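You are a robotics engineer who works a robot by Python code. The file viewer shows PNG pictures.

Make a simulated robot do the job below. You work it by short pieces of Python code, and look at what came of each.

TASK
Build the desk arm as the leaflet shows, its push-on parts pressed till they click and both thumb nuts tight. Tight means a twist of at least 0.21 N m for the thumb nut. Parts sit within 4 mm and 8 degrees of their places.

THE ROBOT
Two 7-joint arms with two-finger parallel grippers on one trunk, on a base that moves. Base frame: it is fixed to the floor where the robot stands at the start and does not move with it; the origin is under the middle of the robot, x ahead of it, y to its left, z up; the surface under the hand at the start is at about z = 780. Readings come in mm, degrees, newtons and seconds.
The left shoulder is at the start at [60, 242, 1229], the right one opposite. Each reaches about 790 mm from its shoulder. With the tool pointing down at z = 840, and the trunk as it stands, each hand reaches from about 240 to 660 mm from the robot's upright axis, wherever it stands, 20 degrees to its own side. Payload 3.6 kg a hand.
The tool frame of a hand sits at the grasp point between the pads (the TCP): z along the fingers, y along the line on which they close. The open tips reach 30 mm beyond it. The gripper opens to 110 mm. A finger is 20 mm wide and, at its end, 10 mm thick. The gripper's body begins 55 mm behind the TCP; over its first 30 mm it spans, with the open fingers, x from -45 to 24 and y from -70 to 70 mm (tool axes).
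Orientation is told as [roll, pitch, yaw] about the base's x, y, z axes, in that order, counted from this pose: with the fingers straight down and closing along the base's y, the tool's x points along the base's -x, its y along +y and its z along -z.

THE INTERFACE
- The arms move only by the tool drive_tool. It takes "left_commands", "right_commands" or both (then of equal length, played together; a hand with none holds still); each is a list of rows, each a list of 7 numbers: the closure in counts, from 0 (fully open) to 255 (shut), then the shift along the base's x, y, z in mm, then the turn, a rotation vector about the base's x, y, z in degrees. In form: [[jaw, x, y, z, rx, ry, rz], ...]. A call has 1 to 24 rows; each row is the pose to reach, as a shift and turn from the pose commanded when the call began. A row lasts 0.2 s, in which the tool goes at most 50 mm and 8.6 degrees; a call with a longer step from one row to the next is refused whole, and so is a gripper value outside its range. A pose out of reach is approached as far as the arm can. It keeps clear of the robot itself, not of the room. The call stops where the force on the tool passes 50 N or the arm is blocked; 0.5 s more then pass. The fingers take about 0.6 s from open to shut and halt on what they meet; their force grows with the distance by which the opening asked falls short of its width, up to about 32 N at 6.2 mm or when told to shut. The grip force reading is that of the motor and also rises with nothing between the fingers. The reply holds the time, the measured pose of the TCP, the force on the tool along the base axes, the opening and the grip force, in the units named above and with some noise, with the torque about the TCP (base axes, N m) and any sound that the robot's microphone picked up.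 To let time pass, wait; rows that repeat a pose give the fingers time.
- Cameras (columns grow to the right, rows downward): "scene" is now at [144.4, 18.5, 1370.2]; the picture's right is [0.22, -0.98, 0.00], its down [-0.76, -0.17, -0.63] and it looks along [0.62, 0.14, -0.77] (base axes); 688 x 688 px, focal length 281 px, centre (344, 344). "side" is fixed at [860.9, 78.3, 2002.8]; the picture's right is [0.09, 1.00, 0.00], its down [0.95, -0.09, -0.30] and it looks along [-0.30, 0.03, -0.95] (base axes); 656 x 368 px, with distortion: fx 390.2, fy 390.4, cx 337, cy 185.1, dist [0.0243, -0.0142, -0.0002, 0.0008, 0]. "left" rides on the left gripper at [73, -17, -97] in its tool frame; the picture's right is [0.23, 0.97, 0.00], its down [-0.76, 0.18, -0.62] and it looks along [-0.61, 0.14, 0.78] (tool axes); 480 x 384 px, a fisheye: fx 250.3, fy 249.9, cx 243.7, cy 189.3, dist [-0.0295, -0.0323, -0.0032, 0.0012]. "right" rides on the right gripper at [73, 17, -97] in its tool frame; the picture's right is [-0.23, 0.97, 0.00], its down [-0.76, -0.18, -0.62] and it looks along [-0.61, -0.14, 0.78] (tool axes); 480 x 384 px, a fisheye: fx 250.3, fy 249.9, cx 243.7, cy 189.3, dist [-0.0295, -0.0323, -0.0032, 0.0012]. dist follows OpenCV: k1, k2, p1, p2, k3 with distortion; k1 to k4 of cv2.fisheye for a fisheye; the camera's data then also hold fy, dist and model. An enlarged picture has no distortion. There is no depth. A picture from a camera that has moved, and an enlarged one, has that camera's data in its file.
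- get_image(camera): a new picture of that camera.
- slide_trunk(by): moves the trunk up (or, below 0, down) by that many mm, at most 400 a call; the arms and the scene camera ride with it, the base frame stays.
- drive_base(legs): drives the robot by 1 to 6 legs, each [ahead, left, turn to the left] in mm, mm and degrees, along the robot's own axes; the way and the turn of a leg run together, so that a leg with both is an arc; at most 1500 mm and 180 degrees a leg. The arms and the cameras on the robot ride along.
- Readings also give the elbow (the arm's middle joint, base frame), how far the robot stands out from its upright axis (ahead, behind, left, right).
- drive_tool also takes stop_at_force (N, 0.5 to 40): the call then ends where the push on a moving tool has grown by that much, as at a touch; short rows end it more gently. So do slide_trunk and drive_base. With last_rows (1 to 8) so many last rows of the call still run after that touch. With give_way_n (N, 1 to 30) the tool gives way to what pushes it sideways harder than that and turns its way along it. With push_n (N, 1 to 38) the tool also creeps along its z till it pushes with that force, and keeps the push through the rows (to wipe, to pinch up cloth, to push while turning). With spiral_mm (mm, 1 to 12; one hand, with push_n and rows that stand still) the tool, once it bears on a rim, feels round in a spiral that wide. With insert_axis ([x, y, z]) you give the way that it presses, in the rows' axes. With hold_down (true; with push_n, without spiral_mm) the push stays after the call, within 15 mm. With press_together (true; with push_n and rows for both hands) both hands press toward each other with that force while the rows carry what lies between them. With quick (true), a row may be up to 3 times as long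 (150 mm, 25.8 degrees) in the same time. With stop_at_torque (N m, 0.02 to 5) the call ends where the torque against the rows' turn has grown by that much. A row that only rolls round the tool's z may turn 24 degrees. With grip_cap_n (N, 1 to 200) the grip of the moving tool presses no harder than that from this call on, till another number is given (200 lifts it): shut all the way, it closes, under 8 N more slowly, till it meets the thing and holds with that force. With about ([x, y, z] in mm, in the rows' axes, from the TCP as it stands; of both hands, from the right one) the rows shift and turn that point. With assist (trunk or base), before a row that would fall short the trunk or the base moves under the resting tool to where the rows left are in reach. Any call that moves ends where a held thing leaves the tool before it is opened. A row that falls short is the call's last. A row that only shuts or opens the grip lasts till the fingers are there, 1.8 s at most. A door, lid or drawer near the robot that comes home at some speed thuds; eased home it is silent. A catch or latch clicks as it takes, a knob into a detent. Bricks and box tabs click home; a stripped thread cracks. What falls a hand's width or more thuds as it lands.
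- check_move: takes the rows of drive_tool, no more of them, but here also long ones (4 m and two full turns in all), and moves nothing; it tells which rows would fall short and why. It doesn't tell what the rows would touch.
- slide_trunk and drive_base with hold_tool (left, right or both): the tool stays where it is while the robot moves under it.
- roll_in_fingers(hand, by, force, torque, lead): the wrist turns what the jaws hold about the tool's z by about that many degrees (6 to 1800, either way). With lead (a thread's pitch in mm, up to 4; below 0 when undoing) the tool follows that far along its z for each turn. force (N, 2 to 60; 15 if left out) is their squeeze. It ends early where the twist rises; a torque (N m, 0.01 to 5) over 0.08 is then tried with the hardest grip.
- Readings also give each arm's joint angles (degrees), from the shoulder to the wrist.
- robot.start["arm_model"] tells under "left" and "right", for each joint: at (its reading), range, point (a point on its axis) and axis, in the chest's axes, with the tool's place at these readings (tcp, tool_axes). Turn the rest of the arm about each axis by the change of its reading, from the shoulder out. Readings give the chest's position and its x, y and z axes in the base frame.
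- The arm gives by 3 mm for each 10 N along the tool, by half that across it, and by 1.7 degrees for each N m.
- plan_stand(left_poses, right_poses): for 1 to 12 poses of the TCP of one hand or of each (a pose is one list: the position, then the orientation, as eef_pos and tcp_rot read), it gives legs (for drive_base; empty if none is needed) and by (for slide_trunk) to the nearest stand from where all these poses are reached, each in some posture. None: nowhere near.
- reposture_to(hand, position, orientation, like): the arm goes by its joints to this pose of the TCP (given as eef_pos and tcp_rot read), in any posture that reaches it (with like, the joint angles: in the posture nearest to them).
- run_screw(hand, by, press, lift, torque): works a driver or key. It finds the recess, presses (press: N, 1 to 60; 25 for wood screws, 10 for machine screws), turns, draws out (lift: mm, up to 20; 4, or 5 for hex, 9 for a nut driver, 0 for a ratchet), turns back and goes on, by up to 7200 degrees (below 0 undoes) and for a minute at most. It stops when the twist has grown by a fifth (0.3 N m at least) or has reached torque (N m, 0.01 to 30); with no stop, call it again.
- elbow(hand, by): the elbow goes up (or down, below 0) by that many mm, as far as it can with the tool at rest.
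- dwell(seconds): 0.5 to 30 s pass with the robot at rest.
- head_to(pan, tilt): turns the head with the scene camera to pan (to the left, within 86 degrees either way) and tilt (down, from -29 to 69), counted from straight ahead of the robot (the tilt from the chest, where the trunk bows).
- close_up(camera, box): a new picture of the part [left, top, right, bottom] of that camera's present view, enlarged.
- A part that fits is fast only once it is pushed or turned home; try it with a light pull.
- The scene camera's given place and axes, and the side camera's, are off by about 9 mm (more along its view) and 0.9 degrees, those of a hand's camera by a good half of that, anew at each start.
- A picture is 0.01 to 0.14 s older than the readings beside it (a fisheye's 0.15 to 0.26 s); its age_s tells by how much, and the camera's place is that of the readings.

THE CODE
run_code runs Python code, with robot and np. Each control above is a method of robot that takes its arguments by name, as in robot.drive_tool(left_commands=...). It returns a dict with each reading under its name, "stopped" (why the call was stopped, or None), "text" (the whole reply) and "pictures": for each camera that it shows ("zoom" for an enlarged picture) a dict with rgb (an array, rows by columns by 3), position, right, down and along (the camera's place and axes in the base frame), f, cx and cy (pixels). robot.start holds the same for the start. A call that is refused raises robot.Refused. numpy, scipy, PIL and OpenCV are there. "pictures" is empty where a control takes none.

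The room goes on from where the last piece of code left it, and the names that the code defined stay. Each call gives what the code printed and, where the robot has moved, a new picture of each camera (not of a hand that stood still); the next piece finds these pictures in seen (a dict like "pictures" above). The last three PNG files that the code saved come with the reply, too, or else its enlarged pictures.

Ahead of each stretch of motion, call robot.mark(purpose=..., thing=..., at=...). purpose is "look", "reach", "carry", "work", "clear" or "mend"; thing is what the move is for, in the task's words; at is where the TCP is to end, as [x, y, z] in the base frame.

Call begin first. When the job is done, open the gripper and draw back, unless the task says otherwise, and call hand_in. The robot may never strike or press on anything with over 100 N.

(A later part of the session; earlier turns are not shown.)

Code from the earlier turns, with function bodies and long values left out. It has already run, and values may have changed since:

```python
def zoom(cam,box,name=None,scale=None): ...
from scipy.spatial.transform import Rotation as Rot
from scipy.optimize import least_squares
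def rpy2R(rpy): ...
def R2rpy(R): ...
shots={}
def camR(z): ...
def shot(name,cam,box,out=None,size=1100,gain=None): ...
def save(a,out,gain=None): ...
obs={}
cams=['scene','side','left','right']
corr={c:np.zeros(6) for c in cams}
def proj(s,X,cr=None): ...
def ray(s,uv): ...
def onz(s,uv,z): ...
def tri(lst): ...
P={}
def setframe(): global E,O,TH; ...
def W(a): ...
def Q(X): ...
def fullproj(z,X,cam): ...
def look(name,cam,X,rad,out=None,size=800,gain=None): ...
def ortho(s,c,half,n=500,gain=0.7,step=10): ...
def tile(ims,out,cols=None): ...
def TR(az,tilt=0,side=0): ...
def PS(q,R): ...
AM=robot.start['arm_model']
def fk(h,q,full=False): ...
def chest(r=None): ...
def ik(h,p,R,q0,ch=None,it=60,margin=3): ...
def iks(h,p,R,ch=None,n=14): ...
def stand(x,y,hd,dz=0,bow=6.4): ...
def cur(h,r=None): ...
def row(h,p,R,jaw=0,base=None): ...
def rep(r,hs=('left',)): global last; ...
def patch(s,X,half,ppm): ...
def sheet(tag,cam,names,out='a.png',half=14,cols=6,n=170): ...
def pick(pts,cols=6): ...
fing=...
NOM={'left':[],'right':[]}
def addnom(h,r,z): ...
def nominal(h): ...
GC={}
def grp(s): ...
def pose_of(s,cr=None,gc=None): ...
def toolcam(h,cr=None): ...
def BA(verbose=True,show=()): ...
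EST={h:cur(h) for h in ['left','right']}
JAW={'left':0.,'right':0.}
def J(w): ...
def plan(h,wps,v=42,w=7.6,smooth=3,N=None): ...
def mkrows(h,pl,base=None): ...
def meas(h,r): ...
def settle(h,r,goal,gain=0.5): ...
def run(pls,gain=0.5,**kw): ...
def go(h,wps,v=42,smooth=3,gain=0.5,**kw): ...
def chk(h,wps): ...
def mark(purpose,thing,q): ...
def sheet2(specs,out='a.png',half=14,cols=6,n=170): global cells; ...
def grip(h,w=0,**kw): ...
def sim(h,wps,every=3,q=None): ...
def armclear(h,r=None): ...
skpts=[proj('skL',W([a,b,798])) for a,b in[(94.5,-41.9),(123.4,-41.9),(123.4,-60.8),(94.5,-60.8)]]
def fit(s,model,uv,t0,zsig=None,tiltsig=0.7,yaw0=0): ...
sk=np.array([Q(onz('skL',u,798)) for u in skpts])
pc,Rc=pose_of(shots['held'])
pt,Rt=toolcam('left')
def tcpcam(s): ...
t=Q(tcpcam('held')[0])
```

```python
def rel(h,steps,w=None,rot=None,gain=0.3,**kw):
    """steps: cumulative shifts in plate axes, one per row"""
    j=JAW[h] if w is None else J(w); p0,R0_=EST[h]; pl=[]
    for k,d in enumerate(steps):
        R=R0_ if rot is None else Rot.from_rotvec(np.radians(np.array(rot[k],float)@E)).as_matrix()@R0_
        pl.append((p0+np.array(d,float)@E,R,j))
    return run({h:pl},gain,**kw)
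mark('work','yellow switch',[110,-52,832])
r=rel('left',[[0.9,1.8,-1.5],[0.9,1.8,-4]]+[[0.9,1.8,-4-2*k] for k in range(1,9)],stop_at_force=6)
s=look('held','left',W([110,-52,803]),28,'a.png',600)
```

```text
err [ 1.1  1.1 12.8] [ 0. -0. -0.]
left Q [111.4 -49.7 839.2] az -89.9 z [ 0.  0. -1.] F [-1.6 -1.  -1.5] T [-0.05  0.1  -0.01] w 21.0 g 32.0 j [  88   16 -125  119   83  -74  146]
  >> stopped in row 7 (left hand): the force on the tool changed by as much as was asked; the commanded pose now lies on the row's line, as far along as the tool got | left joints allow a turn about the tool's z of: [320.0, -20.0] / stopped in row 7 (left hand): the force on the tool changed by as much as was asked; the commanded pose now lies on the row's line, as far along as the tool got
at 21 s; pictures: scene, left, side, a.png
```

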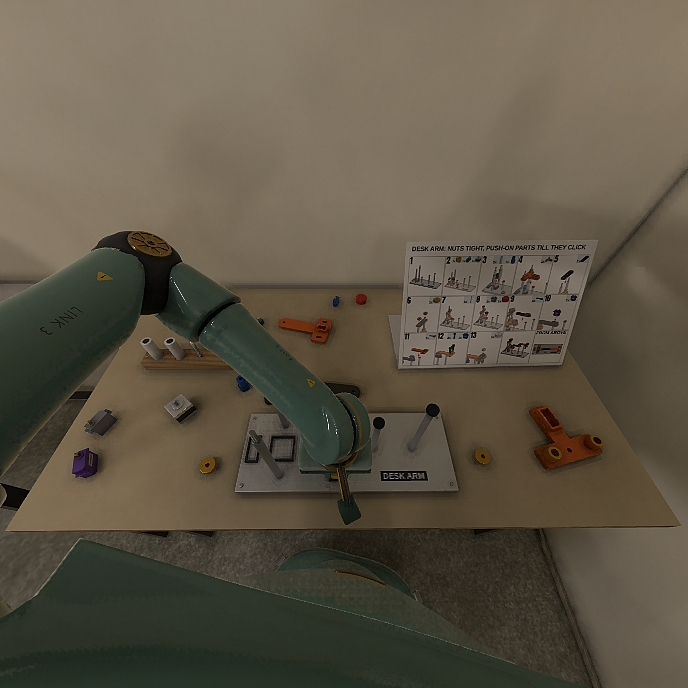

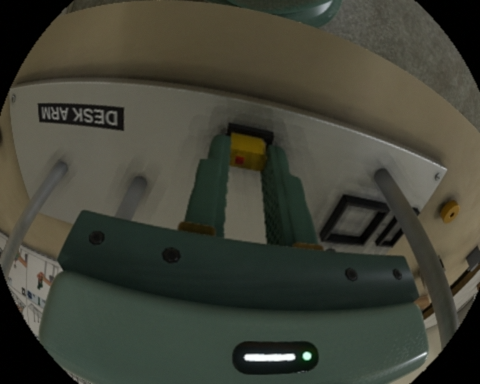

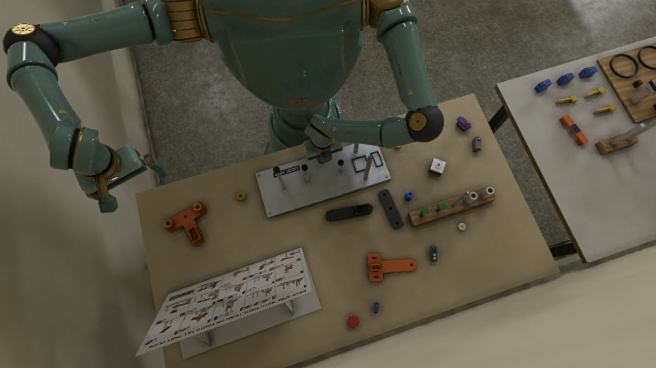

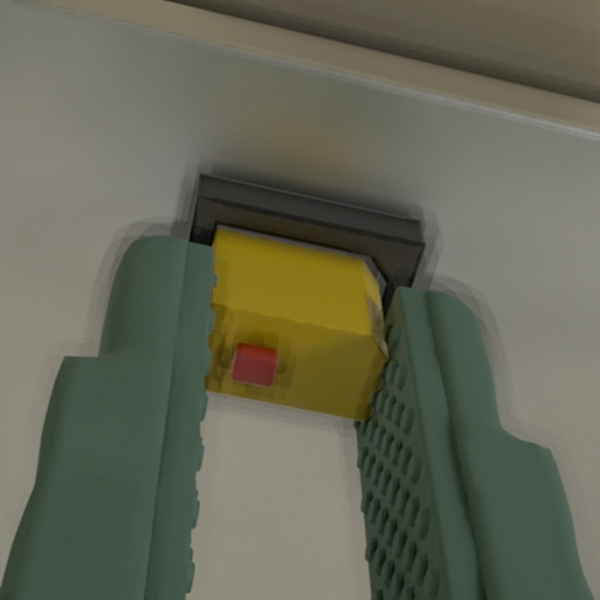

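```python
def press(h,n,spiral=None,rows=3,axis=(0,0,-1),shift=None,**kw):
    a=dict(push_n=n,insert_axis=[float(v) for v in np.array(axis,float)@E],**kw)
    if spiral: a['spiral_mm']=spiral
    d=[0,0,0] if shift is None else [float(v) for v in np.array(shift,float)@E]
    r=robot.drive_tool(**{h+'_commands':[[round(JAW[h])]+d+[0,0,0]]*rows},**a); settle(h,r,None); return rep(r,(h,))
r=press('left',18,spiral=3)
s=look('held','left',W([110,-52,803]),28,'a.png',600)
```

```text
left Q [109.8 -50.3 832.7] az -89.9 z [ 0.  0. -1.] F [-0.4  1.2  1.4] T [-0.05  0.   -0.01] w 21.0 g 32.2 j [  88   16 -125  119   83  -74  146]
  >> stopped in row 3 (left hand): it sank and bears again, or is held from two sides; the commanded pose is now the measured one | left joints allow a turn about the tool's z of: [320.0, -20.0] / the left tool went since the first touch: [0.1, 0.4, -0.8] / heard: snap / stopped in row 3 (left hand): it sank and bears again, or is held from two sides; the commanded pose is now the measured one
at 23 s; pictures: scene, left, side, a.png
```

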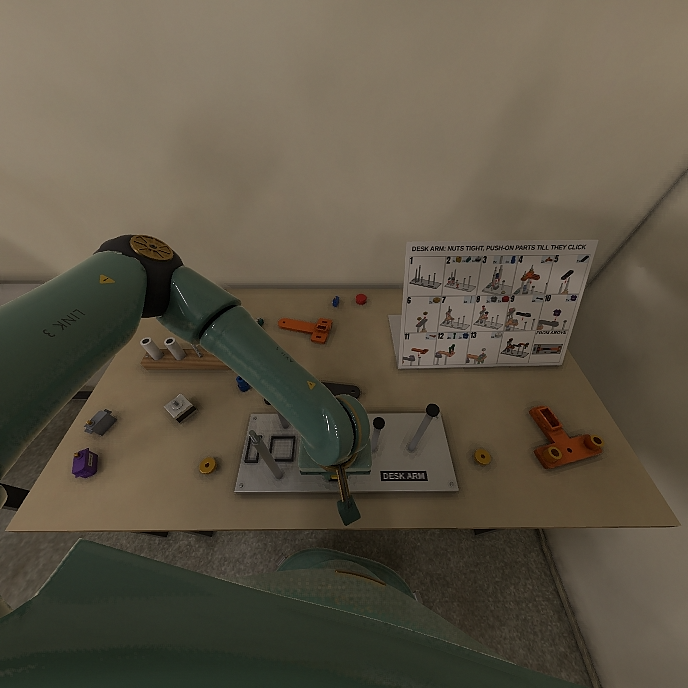

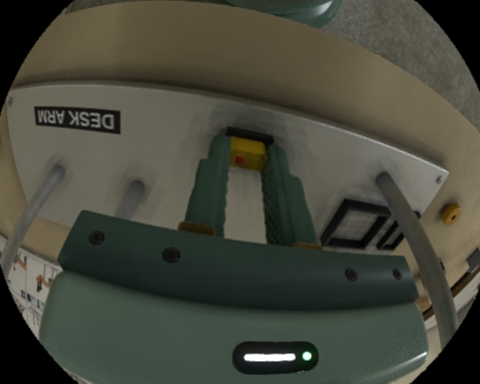

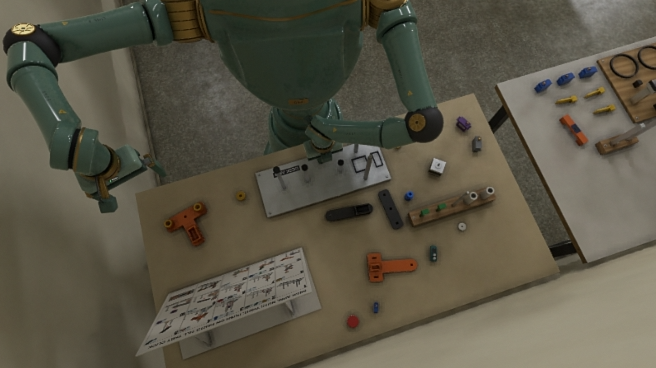

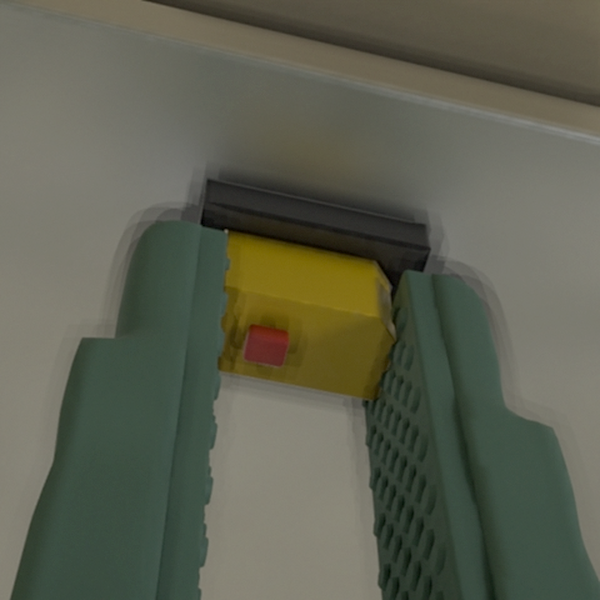

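```python
def pull(h,d=1.6):
    z0=EST[h][0][2]
    r=robot.drive_tool(**{h+'_commands':[[round(JAW[h]),0,0,v,0,0,0] for v in(d/2,d,d,d)]}); settle(h,r,None); rep(r,(h,)); print('   rose',round(EST[h][0][2]-z0,1)); return r
r=pull('left',1.8)
```

```text
left Q [109.8 -50.2 832.7] az -89.9 z [ 0.  0. -1.] F [ 0.2 -1.4 -5.7] T [-0.07  0.04 -0.01] w 21.0 g 32.0 j [  88   16 -125  119   83  -74  146]
  >> None | left joints allow a turn about the tool's z of: [320.0, -20.0]
   rose 0.0
at 24 s; pictures: scene, side
```

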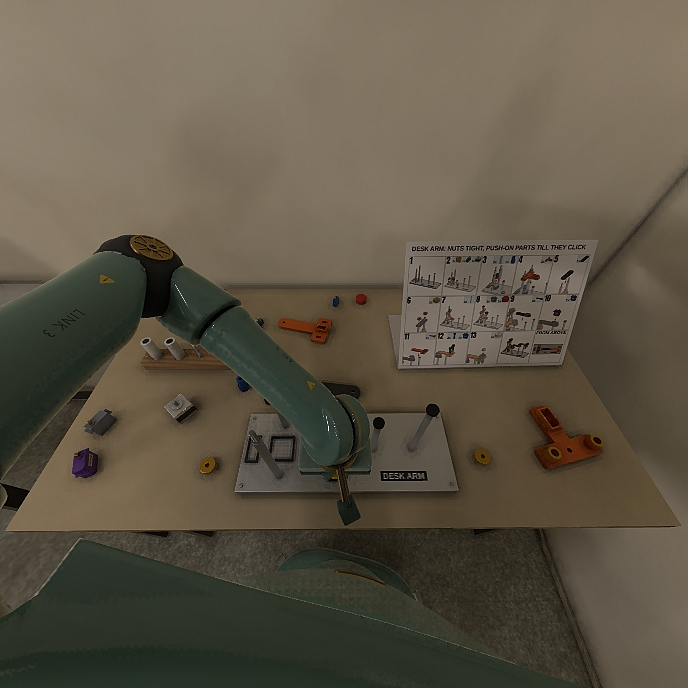

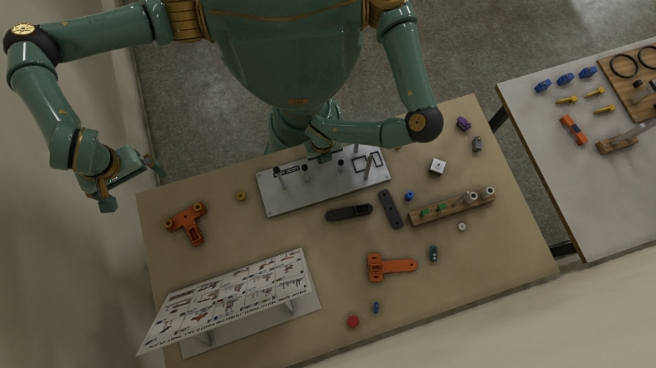

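```python
mark('clear','yellow switch',[110,-50,880])
grip('left',36)
mark('reach','teal driver board',[-119.5,347,865])
wl=[([110,-48,870],None,None,25),([108,-20,960],TR(-100),None),([90,30,1075],TR(-125),None),([-20,130,1085],TR(-170),None),([-100,210,1085],TR(-215),40)]
sim('left',wl,4)
r=go('left',wl); armclear('left')
def trunk(by,**kw):
    r=robot.slide_trunk(by=by,**kw)
    for h in EST: settle(h,r,None)
    rep(r,('left','right')); cp,cR=chest(r); print('chest',Q(cp).round(),'bow',np.degrees(np.arcsin(-cR[2,0])).round(1),'shoulder',Q(cp+cR@np.array(AM['left']['point'][1])).round()); return r
if not r['stopped']: trunk(-110); armclear('left')
```

```text
err [ 1.1 -0.  -0.8] [-0.1 -0.   0. ]
left Q [110.9 -50.3 831.9] az -89.9 z [ 0. -0. -1.] F [-0.6 -0.1 -0.4] T [-0.02 -0.01 -0.03] w 35.7 g 0.0 j [  88   16 -125  118   83  -74  145]
  >> None | left joints allow a turn about the tool's z of: [320.0, -20.0]
0 [110. -50. 841.] [  89.   16. -125.  120.   84.  -74.  145.] e0.001 [-111.   71. 1173.]
4 [106. -16. 967.] [ 108.   23. -116.  127.  107.  -78.  125.] e0.000 [-144.   72. 1274.]
8 [  73.   45. 1076.] [ 118.   35. -106.  122.  131.  -93.   82.] e0.000 [-212.   46. 1320.]
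12 [  -1.  113. 1083.] [ 112.   49. -101.  115.  133. -105.   39.] e0.000 [-276.   25. 1285.]
16 [ -60.  170. 1085.] [ 106.   54.  -94.  105.  133. -113.   -3.] e0.000 [-302.   12. 1260.]
20 [-100.  210. 1085.] [ 101.   56.  -88.   95.  133. -118.  -34.] e0.000 [-307.    9. 1246.]
   err [-1.   2.3  1.8] [-0.  -0.2 -0.1]
left Q [-101.   212.3 1086.8] az 144.9 z [ 0. -0. -1.] F [-0.9  0.7  0.7] T [ 0.    0.01 -0.02] w 39.7 g 0.0 j [ 100   56  -87   95  133 -118  -34]
  >> None | left joints allow a turn about the tool's z of: [170.0, -230.0]
elbow [-309.   11. 1244.] wrist [-102.  211. 1277.] forearm axis to rods [364. 323.]
left Q [-100.7  210.4  977.5] az 144.7 z [ 0.01  0.   -1.  ] F [ 0.3 -0.6  0.1] T [ 0.02 -0.   -0.02] w 39.7 g 0.0 j [ 101   61  -79  104  135 -123  -26]
right Q [ 556.1   20.5 1090.7] az 103.9 z [-0.  0. -1.] F [-0.1 -0.6  1.5] T [ 0.02 -0.03 -0.01] w 110.2 g 0.1 j [ 133   66  -98  105 -122  134  -36]
chest [ 125. -272. 1123.] bow 12.2 shoulder [-107. -201. 1119.]
elbow [-321.   26. 1120.] wrist [-101.  210. 1169.] forearm axis to rods [302. 244.]
at 31 s; pictures: scene, right, left, side
```

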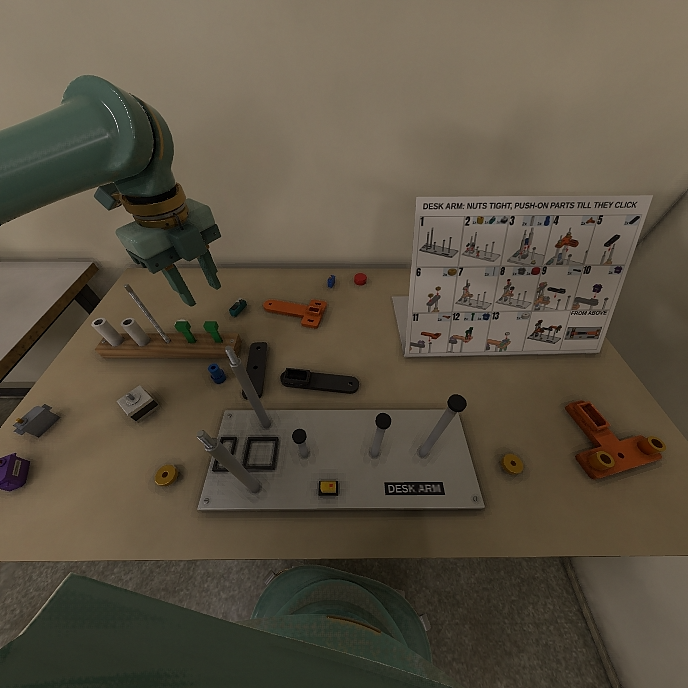

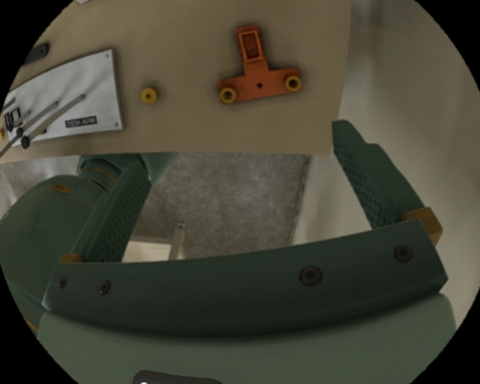

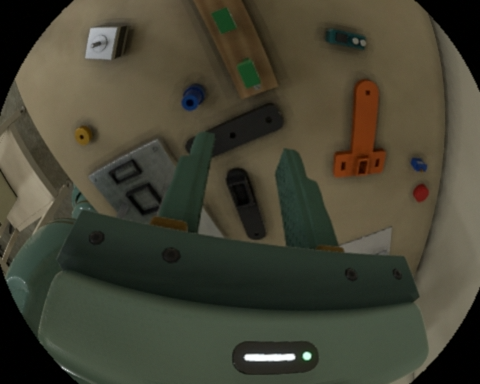

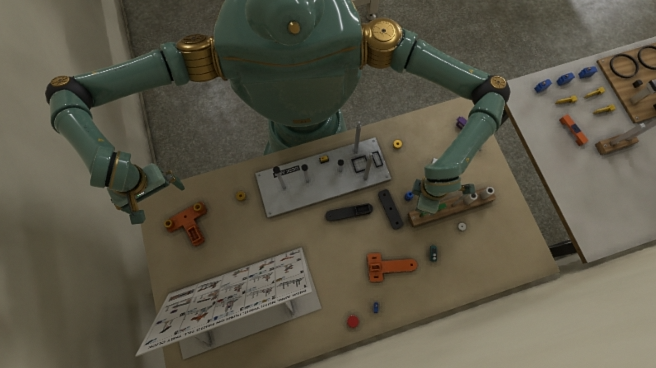

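```python
def rest(t=0.7,h='left'):
    r=robot.dwell(seconds=t); settle(h,r,EST[h],0.6); return rep(r,(h,))
rest()
sheet2([('L5','left',['FL','BL','nutL','coup','barM','barF','linkH','orH','rackR']),('R5','right',['FR','BR','nutR','carH','bushA','bushB']),('S5','scene',['FL','FR','BL','p1','p2','p3','rackR','orH','carH'])])
c=[-119.5,347,796]; ims=[]
for cam in ['scene','left']:
    look('dr'+cam,cam,W(c),50); ims.append(ortho('dr'+cam,c,30,500,step=5))
tile(ims,'b.png')
```

```text
err [ 2.1 -0.3 -1.3] [-0.1  0.1 -0. ]
left Q [-98.6 210.1 976.2] az 144.7 z [ 0.01  0.   -1.  ] F [ 0.7  0.1 -0.1] T [-0.02  0.01 -0.03] w 39.7 g 0.0 j [ 101   61  -79  104  135 -123  -26]
at 32 s; pictures: scene, side, a.png, b.png
```

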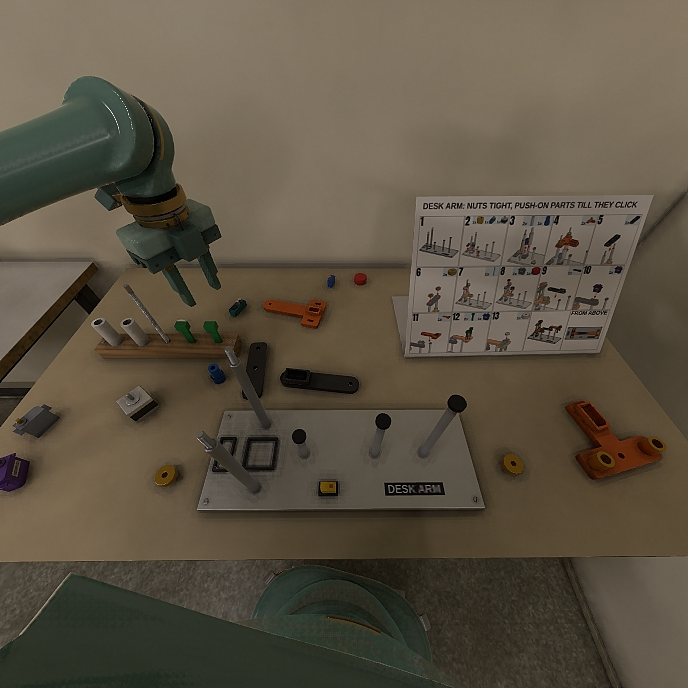

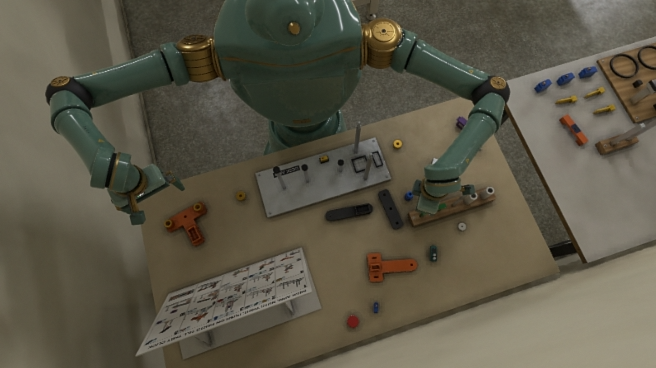

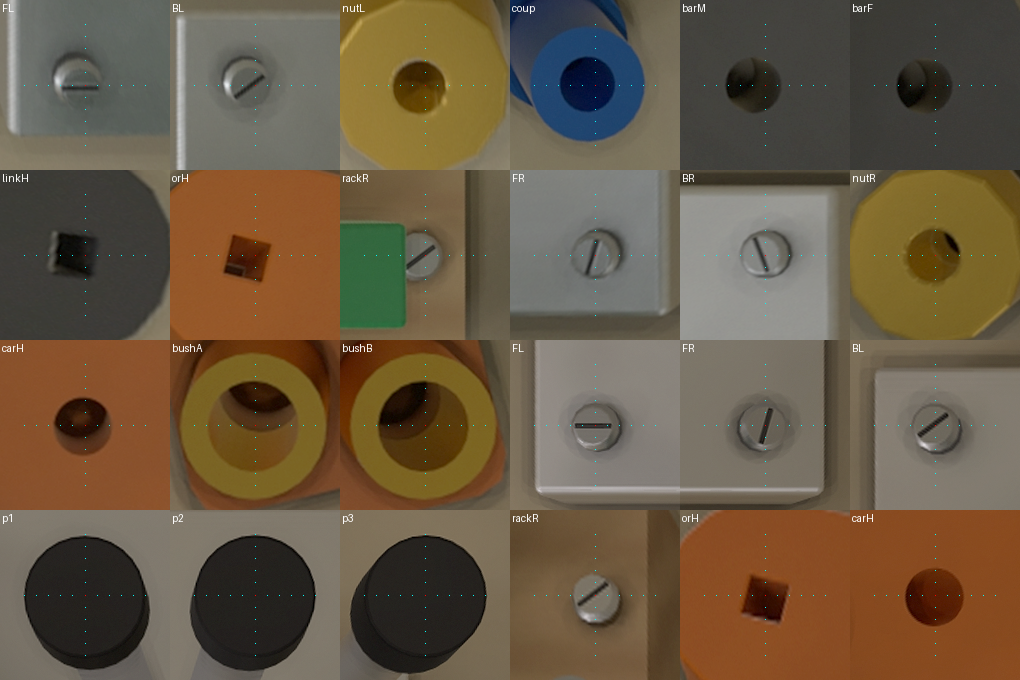

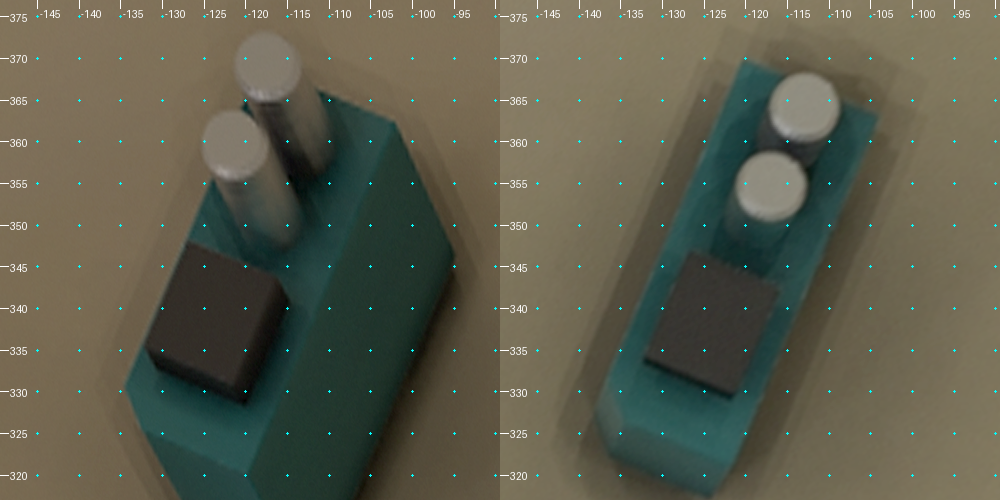

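```python
pick([(80,88),(249,87),(419,87),(587,84),(753,85),(924,86),(74,255),(247,258),(421,257),(592,257),(761,254),(933,255),(83,426),(253,426),(423,426),(593,426),(766,426),(933,425),(85,596),(255,595),(426,595),(593,594),(766,599),(934,597)])
import inspect
SWAY={grp(shots[s]) for s in obs if s[:2] in('S1','L1','R1','L2','R2','L3')}
def BA(verbose=True):
    names=sorted({n for o in obs.values() for n in o})
    names=[n for n in names if len({grp(shots[s]) for s in obs if n in obs[s]})>1]
    X0=np.array([P[n] if n in P else tri([(s,obs[s][n]) for s in obs if n in obs[s]]) for n in names]); idx={n:i for i,n in enumerate(names)}
    gs=sorted({grp(shots[s]) for s in obs}); gi={g:i for i,g in enumerate(gs)}
    rows=[(s,n) for s in obs for n in obs[s] if n in idx]
    S=[shots[s] for s,n in rows]; ii=np.array([idx[n] for s,n in rows]); uv=np.array([obs[s][n] for s,n in rows],float)
    ci=np.array([cams.index(s['cam']) for s in S]); gg=np.array([gi[grp(s)] for s in S])
    p0=np.array([s['p'] for s in S]); Rr=np.array([s['R'] for s in S]); f=np.array([s['f'] for s in S]); cc=np.array([[s['cx'],s['cy']] for s in S])
    dist=np.linalg.norm(X0[ii]-p0,axis=1); sig=np.hypot(1.0,0.17*f/dist)
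    nm={h:nominal(h) for h in NOM}; NG=len(gs); o1=24+6*NG; o2=o1+3*len(names)
    gsig=np.array([[.01]*3+[.001]*3 if g[0]=='side' else ([1.3]*3+[.12]*3 if g in SWAY else [.5]*3+[.05]*3) for g in gs])
    csig=np.array([[5,5,8,.55,.55,.55]]*2+[[3,3,4,.35,.35,.35]]*2)
    def res(x,parts=False):
        C=x[:24].reshape(4,6);G=x[24:o1].reshape(-1,6);X=x[o1:o2].reshape(-1,3);a,wy,tz=x[o2:]
        RC=Rot.from_rotvec(np.radians(C[:,3:])).as_matrix();RG=Rot.from_rotvec(np.radians(G[:,3:])).as_matrix()
        p=p0+np.einsum('nij,nj->ni',Rr,C[ci,:3])+G[gg,:3]; R=RG[gg]@Rr@RC[ci]
        Y=np.einsum('nji,nj->ni',R,X[ii]-p); e=(f[:,None]*Y[:,:2]/Y[:,2:]+cc-uv)/sig[:,None]
        g=lambda n:X[idx[n]]
        pl=np.array([g('FL')[2]-g('BR')[2],g('BL')[2]-g('FR')[2],g('FL')[2]-g('BL')[2],g('rackL')[2]-g('rackR')[2],g('nutL')[2]-g('nutR')[2],g('rodN')[2]-g('rodF')[2],np.linalg.norm(g('rodN')-g('rodF'))-100])/0.15
        fe=[]
        for s,sx,sy,u in fing:
            s=shots[s];k=cams.index(s['cam']);pn,Rn=nm[s['cam']];Y=(np.array([a*sx,wy*sy,tz])-pn-Rn@C[k,:3])@(Rn@RC[k])
            fe+=list((s['f']*Y[:2]/Y[2]+[s['cx'],s['cy']]-u)/3)
        if parts: return e,np.array(fe)
        return np.concatenate([e.ravel(),(C/csig).ravel(),(G/gsig).ravel(),pl,fe,[(a-10)/1,(wy-55.3)/.5,(tz-30)/.4]])
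    x0=np.concatenate([np.concatenate([corr[c] for c in cams]),np.concatenate([GC.get(g,np.zeros(6)) for g in gs]),X0.ravel(),[10,55,30]])
    so=least_squares(res,x0,loss='soft_l1',f_scale=2.5,max_nfev=30,x_scale='jac')
    x=so.x
    for i,c in enumerate(cams): corr[c]=x[6*i:6*i+6]
    for g in gs: GC[g]=x[24+6*gi[g]:30+6*gi[g]]
    for n in names: P[n]=x[o1:o2].reshape(-1,3)[idx[n]]
    e,fe=res(x,True)
    if verbose:
        for c in cams: print(c,corr[c],end=' ')
        print('\nrms',np.sqrt((e**2).mean()).round(2),'fing',np.sqrt((fe**2).mean()).round(2),x[o2:],'bad',[(rows[k],e[k].round(1).tolist()) for k in range(len(rows)) if np.abs(e[k]).max()>3])
        print('O',((P['rodF']+P['rodN'])/2).round(2),'rod gap',np.linalg.norm(P['rodF']-P['rodN']).round(2),'FL',P['FL'],'BR',P['BR'])
    setframe()
uvs={cam:[proj('dr'+cam,W([a,b,796])) for a,b in pts] for cam,pts in dict(scene=[(-102.2,362.3),(-119.7,320.3)],left=[(-104.2,362.8),(-122.0,321.5)]).items()}
BA()
for g in GC: print(g[0],GC[g][:3].round(1),end='; ')
cs=[Q(tri([('dr'+cam,uvs[cam][k]) for cam in uvs])) for k in range(2)]; print('\n',cs)
```

```text
scene [-2.79 -4.99  4.52 -0.21  0.65  0.09] side [ 1.91  0.71 -5.94 -0.14  0.17  0.19] left [-1.8  -0.48 -2.08 -0.15 -0.12  0.14] right [ 6.23 -1.4  10.26  0.27 -0.18 -0.55] 
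rms 0.56 fing 0.44 [ 9.82 55.55 29.96] bad []
O [ 425.16  201.92 1005.82] rod gap 100.09 FL [344.63 254.55 792.26] BR [ 561.92 -105.    792.25]
left [-0.  -0.2  1. ]; left [-0.1  0.4 -0.9]; right [ 0.1  0.7 -0.2]; right [-0.2  0.1 -0.6]; scene [ 0.1 -0.2  0.3]; scene [-0.   0.4 -0.1]; side [0. 0. 0.]; left [-0.6 -0.2 -0.4]; right [-0.3  0.1  0.1]; left [-0.9 -1.2  0. ]; left [ 0.1 -0.4 -0. ]; right [ 0.1  0.  -0.3]; scene [-0.   0.2 -0.3]; 
 [array([-102.75,  364.  ,  794.04]), array([-120.6 ,  322.56,  793.4 ])]
at 32 s; pictures: none, as the robot has not moved
```

```python
wl=[([-116,320,925],TR(-280),None),([-119.5,346.7,885],TR(-293.3),36),([-119.5,346.7,845],None,None,18)]
q=sim('left',wl+[([-119.5,346.7,818],None)],4)
r=go('left',wl); armclear('left'); rest()
c=[-119.5,346.7,794.5]; look('drL','left',W(c),40); tile([ortho('drL',c,30,500,step=5)],'b.png')
```

```text
0 [-100.  215.  975.] [ 100.   60.  -78.  104.  134. -123.  -29.] e0.000 [-319.   30. 1116.]
4 [-107.  259.  954.] [  93.   55.  -72.   92.  129. -125.  -62.] e0.000 [-298.   46. 1093.]
8 [-114.  307.  931.] [  87.   47.  -64.   76.  122. -127.  -99.] e0.000 [-265.   65. 1069.]
12 [-120.  347.  867.] [  80.   39.  -57.   59.  106. -119. -136.] e0.000 [-224.   78. 1035.]
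15 [-120.  347.  818.] [  76.   37.  -56.   56.  100. -111. -142.] e0.001 [-217.   74. 1014.]
   err [-0.7 -1.2  0.5] [0.1 0.3 0.1]
left Q [-120.2  345.5  845.5] az 66.8 z [-0.01  0.   -1.  ] F [ 0.4  0.6 -0.1] T [ 0.04 -0.02 -0.03] w 35.6 g 0.0 j [  78   38  -57   58  103 -116 -138]
  >> None | left joints allow a turn about the tool's z of: [30.0, -320.0]
elbow [-223.   72. 1025.] wrist [-119.  346. 1035.] forearm axis to rods [256. 218.]
   err [-0.5 -0.7  0. ] [0.1 0.1 0. ]
left Q [-120.3  345.4  845.3] az 66.8 z [-0.01  0.   -1.  ] F [ 0.1  0.4 -0.2] T [-0.01  0.   -0.04] w 35.6 g 0.1 j [  78   38  -57   58  103 -116 -138]
at 37 s; pictures: scene, left, side, b.png
```

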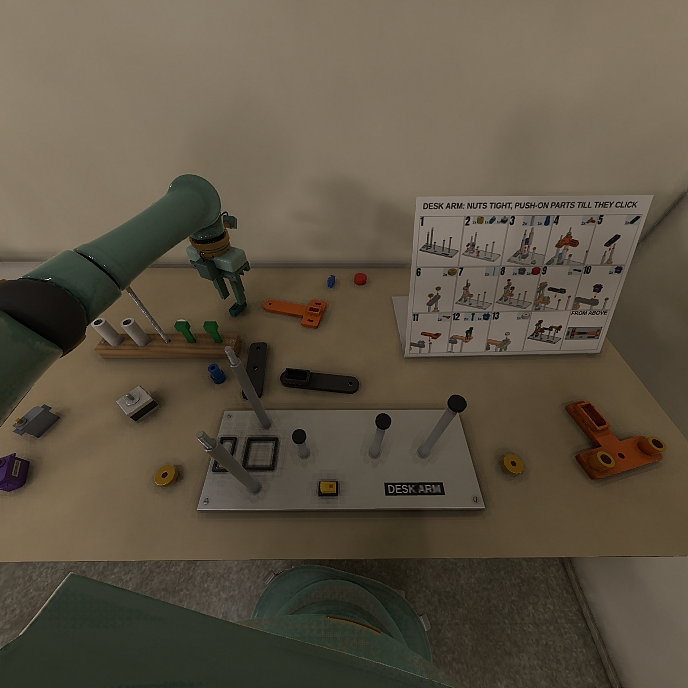

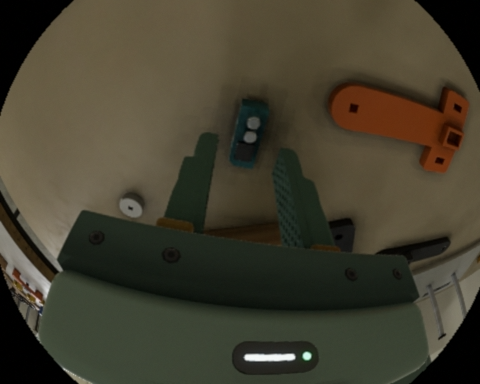

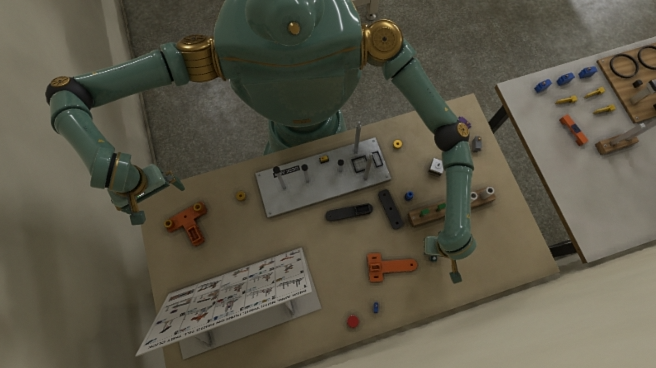

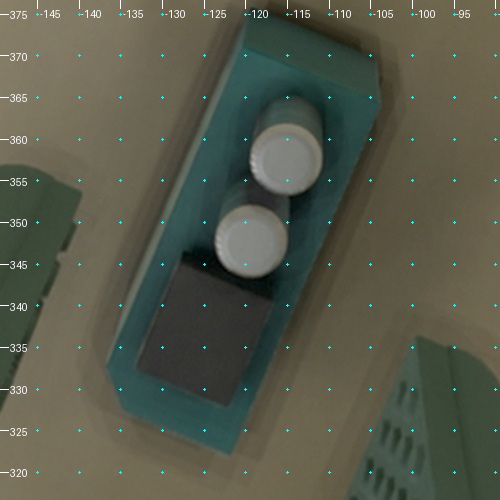

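```python
mark('reach','teal driver board',[-120.6,346.6,818])
r=go('left',[([-120.6,346.6,818],TR(-293.2),None,12)])
grip('left')
p,R=EST['left']; print('pick z',p[2])
s=look('held','left',p+R@np.array([0,0,30]),32,'a.png',700)
mark('carry','teal driver board',[-58,0,850])
wl=[([-120.6,345,850],None,None,22),([-124,300,925],TR(-288),None),([-140,130,925],TR(-275),None)]
r=go('left',wl); armclear('left')
trunk(160,hold_tool='left'); armclear('left')
```

```text
err [-0.1  1.9 -0.5] [ 0.1  0.3 -0.1]
left Q [-120.7  348.5  817.5] az 66.7 z [-0.01  0.   -1.  ] F [-0.2  0.5  0.6] T [-0.   -0.01  0.02] w 35.6 g 0.2 j [  76   37  -56   55   99 -112 -142]
  >> None | left joints allow a turn about the tool's z of: [30.0, -320.0]
   err [0.3 0.5 0.1] [-0.   0.2 -0.1]
left Q [-120.3  348.   817.9] az 66.7 z [-0.01  0.   -1.  ] F [ 0.5  0.6 -0.1] T [-0.04  0.01  0.02] w 16.6 g 31.8 j [  76   37  -56   56  100 -112 -142]
  >> None | left joints allow a turn about the tool's z of: [30.0, -320.0]
pick z 817.795
   err [-1.  -0.2 -1. ] [-0.  -0.3  0.4]
left Q [-141.   129.8  924. ] az 85.4 z [ 0.01 -0.   -1.  ] F [-0.5 -0.5 -0.5] T [-0.03  0.01  0.04] w 16.5 g 32.1 j [  76   76  -62  124  127 -118  -85]
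  >> None | left joints allow a turn about the tool's z of: [90.0, -260.0]
elbow [-373.  -40. 1087.] wrist [-142.  130. 1114.] forearm axis to rods [253. 195.]
left Q [-140.7  129.1  923.4] az 85.4 z [ 0.  0. -1.] F [ 0.5 -0.  -0.6] T [0.02 0.03 0.02] w 16.5 g 31.6 j [  55   63  -71  105   97  -94 -104]
right Q [ 557.9   20.6 1248.7] az 103.9 z [-0.  0. -1.] F [-0.   0.4  1.8] T [-0.01  0.02 -0.02] w 110.2 g 0.0 j [ 121   59  -98   94 -123  132  -39]
chest [ 116. -320. 1281.] bow 4.4 shoulder [-116. -249. 1280.]
elbow [-348.  -60. 1180.] wrist [-141.  129. 1114.] forearm axis to rods [252. 194.]
at 44 s; pictures: scene, right, left, side, a.png
```

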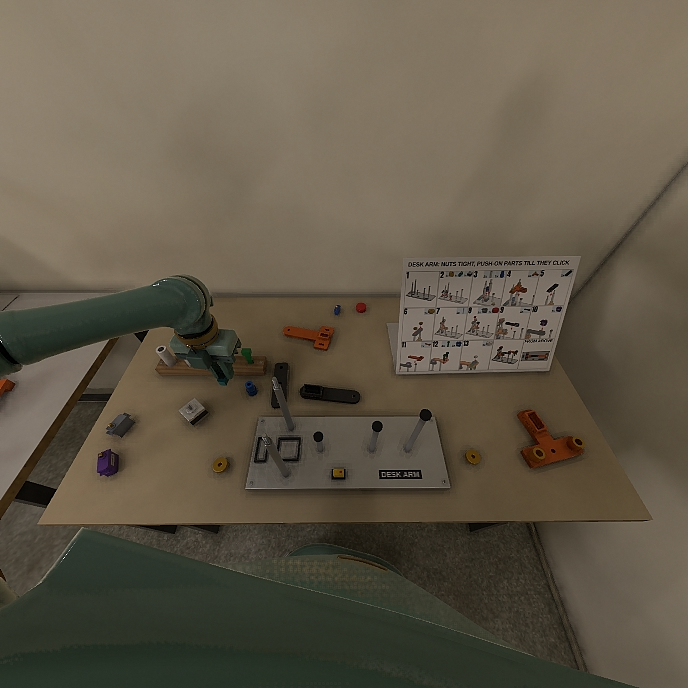

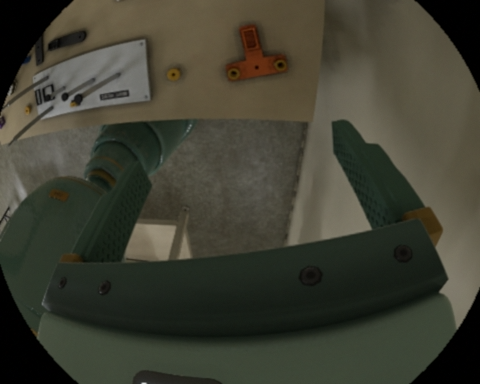

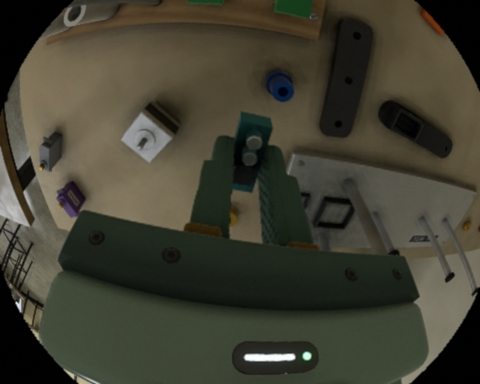

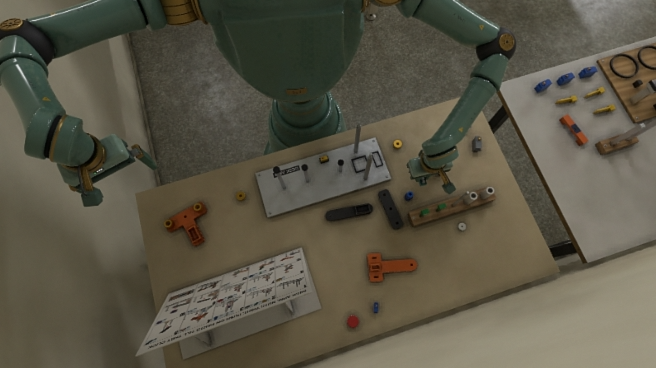

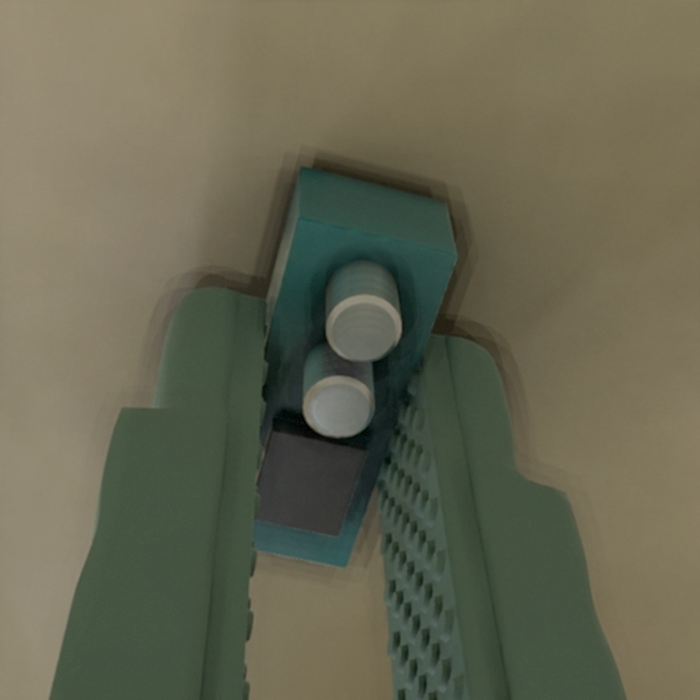

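```python
def intool(s,uv,tz):
    s_=shots[s]; pt,Rt=toolcam(s_['cam']); d=Rt@np.array([(uv[0]-s_['cx'])/s_['f'],(uv[1]-s_['cy'])/s_['f'],1]); return pt+d*(tz-pt[2])/d[2]
for tz in[38,39,40]: print(tz,[intool('held',u,tz-hh)[:2].round(1).tolist() for u,hh in[((303,167),0),((447,203),0),((300,219),16),((456,256),16),((346,567),16)]])
c=[-30,0,798]; ims=[]
for cam in ['scene','side']:
    look('k'+cam,cam,W(c),75,size=1000); ims.append(ortho('k'+cam,c,58,580))
tile(ims,'b.png')
sim('left',[([-125,20,890],TR(-270),None),([-58,0,860],None)],2)
```

```text
38 [[23.3, -8.1], [22.9, 9.7], [23.6, -8.4], [23.3, 9.1], [-22.0, 8.1]]
39 [[22.9, -8.0], [22.5, 9.9], [23.2, -8.3], [22.9, 9.3], [-22.8, 8.3]]
40 [[22.5, -7.9], [22.1, 10.1], [22.8, -8.2], [22.5, 9.5], [-23.6, 8.6]]
0 [-139.  117.  920.] [  54.   64.  -71.  107.   96.  -92. -102.] e0.000 [-352.  -67. 1182.]
2 [-130.   57.  901.] [ 48.  68. -74. 118.  88. -88. -92.] e0.000 [-365.  -86. 1182.]
4 [-92.  10. 875.] [ 44.  63. -78. 123.  79. -90. -78.] e0.000 [-351.  -83. 1155.]
6 [-58.  -0. 860.] [ 43.  56. -79. 122.  77. -93. -73.] e0.001 [-327.  -71. 1131.]
at 44 s; pictures: b.png
```

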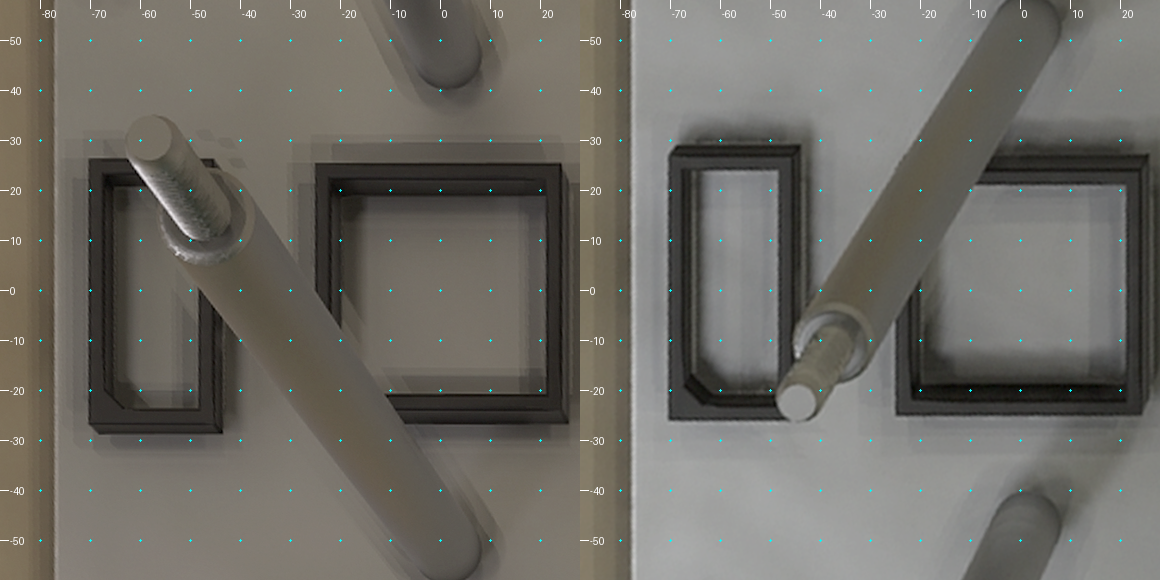

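```python
r=go('left',[([-125,20,890],TR(-270),None,36),([-80,0,868],None,None,25),([-58.1,0,855],None,None,14),([-58.1,0,843],None,None,8)]); armclear('left'); rest()
s=look('held','left',W([-58,8,802]),32,'a.png',700)
tile([ortho('held',[-58,12,798],22,500,step=5)],'b.png')
print('tcp',Q(tcpcam('held')[0]))
```

```text
err [0.1 0.2 3. ] [-0.2 -0.2 -0.2]
left Q [-58.    0.2 846. ] az 89.8 z [ 0. -0. -1.] F [ 0.2  0.9 -0.2] T [-0.01 -0.01 -0.01] w 16.5 g 31.8 j [ 42  55 -79 119  75 -91 -74]
  >> None | left joints allow a turn about the tool's z of: [100.0, -250.0]
elbow [-325.  -71. 1123.] wrist [ -58.    1. 1035.] forearm axis to rods [82. 81.]
   err [ 0.4 -0.2  1.5] [-0.1 -0.1 -0.1]
left Q [-57.7  -0.  846. ] az 89.8 z [ 0. -0. -1.] F [-0.3  0.3  0.7] T [-0.   -0.01 -0.04] w 16.5 g 31.9 j [ 42  55 -79 119  75 -91 -74]
tcp [-58.37   0.63 844.56]
at 47 s; pictures: scene, left, side, a.png, b.png
```

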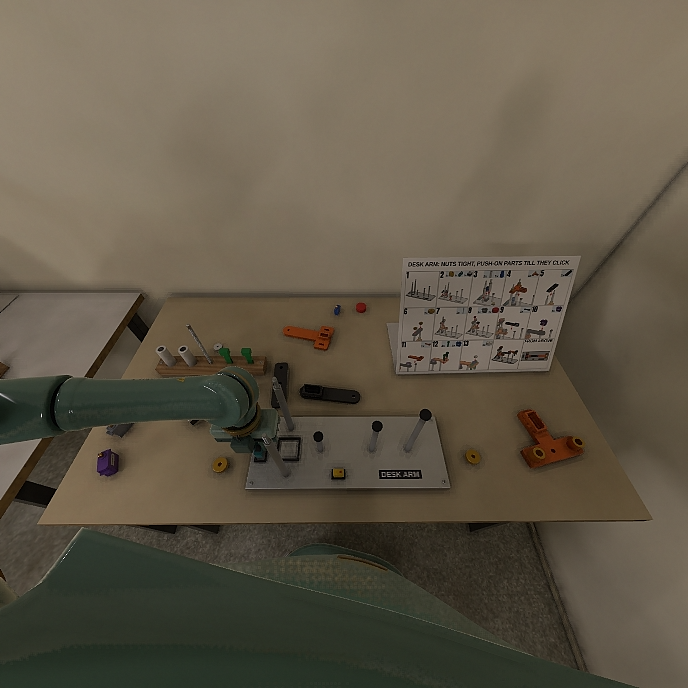

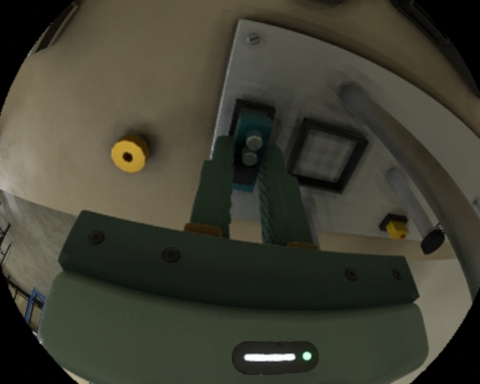

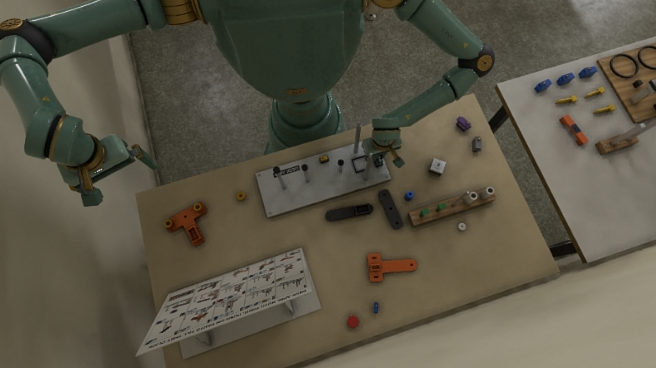

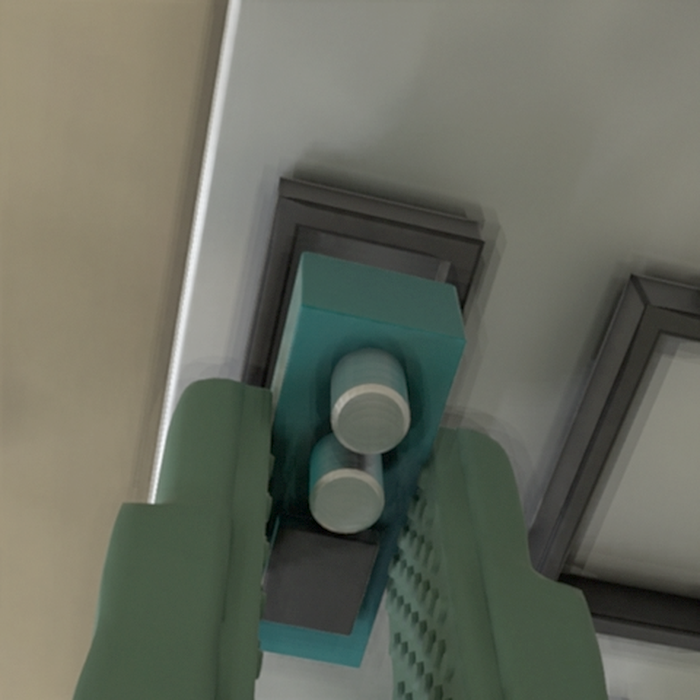

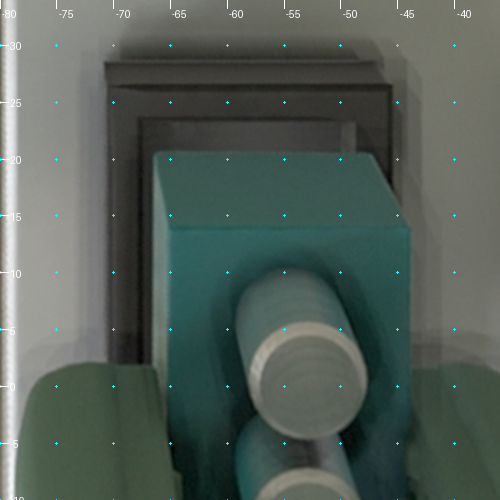

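```python
mark('work','teal driver board',[-58,0,830])
rel('left',[[-0.2,-0.6,-2.5],[-0.2,-0.6,-5]])
r=press('left',18,spiral=3)
if 'snap' in r['text'] or 'click' in r['text']: pull('left',1.6)
s=look('held','left',W([-58,8,802]),32,'a.png',600)
```

```text
err [-1.5  0.2  0. ] [-0.   0.1 -0. ]
left Q [-59.5  -0.4 840.4] az 89.8 z [ 0. -0. -1.] F [-0.1  0.8 -0.6] T [-0.03  0.02 -0.02] w 16.5 g 31.8 j [ 41  55 -79 119  74 -90 -75]
  >> None | left joints allow a turn about the tool's z of: [100.0, -250.0]
left Q [-57.1  -0.7 830.2] az 89.8 z [-0.01  0.   -1.  ] F [-0.1 -0.8  1.4] T [-0.02  0.   -0.02] w 16.5 g 32.0 j [ 40  54 -80 117  72 -90 -75]
  >> stopped in row 3 (left hand): it sank and bears again, or is held from two sides; the commanded pose is now the measured one | left joints allow a turn about the tool's z of: [100.0, -250.0] / the left tool went since the first touch: [-1.0, -0.4, -6.3] / heard: snap / stopped in row 3 (left hand): it sank and bears again, or is held from two sides; the commanded pose is now the measured one
left Q [-57.2  -0.7 830.2] az 89.8 z [-0.01  0.   -1.  ] F [ 1.3 -0.7 -5.9] T [ 0.05 -0.02  0.02] w 16.5 g 32.2 j [ 40  54 -80 117  72 -90 -75]
  >> None | left joints allow a turn about the tool's z of: [100.0, -250.0]
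   rose 0.0
at 52 s; pictures: scene, left, side, a.png
```

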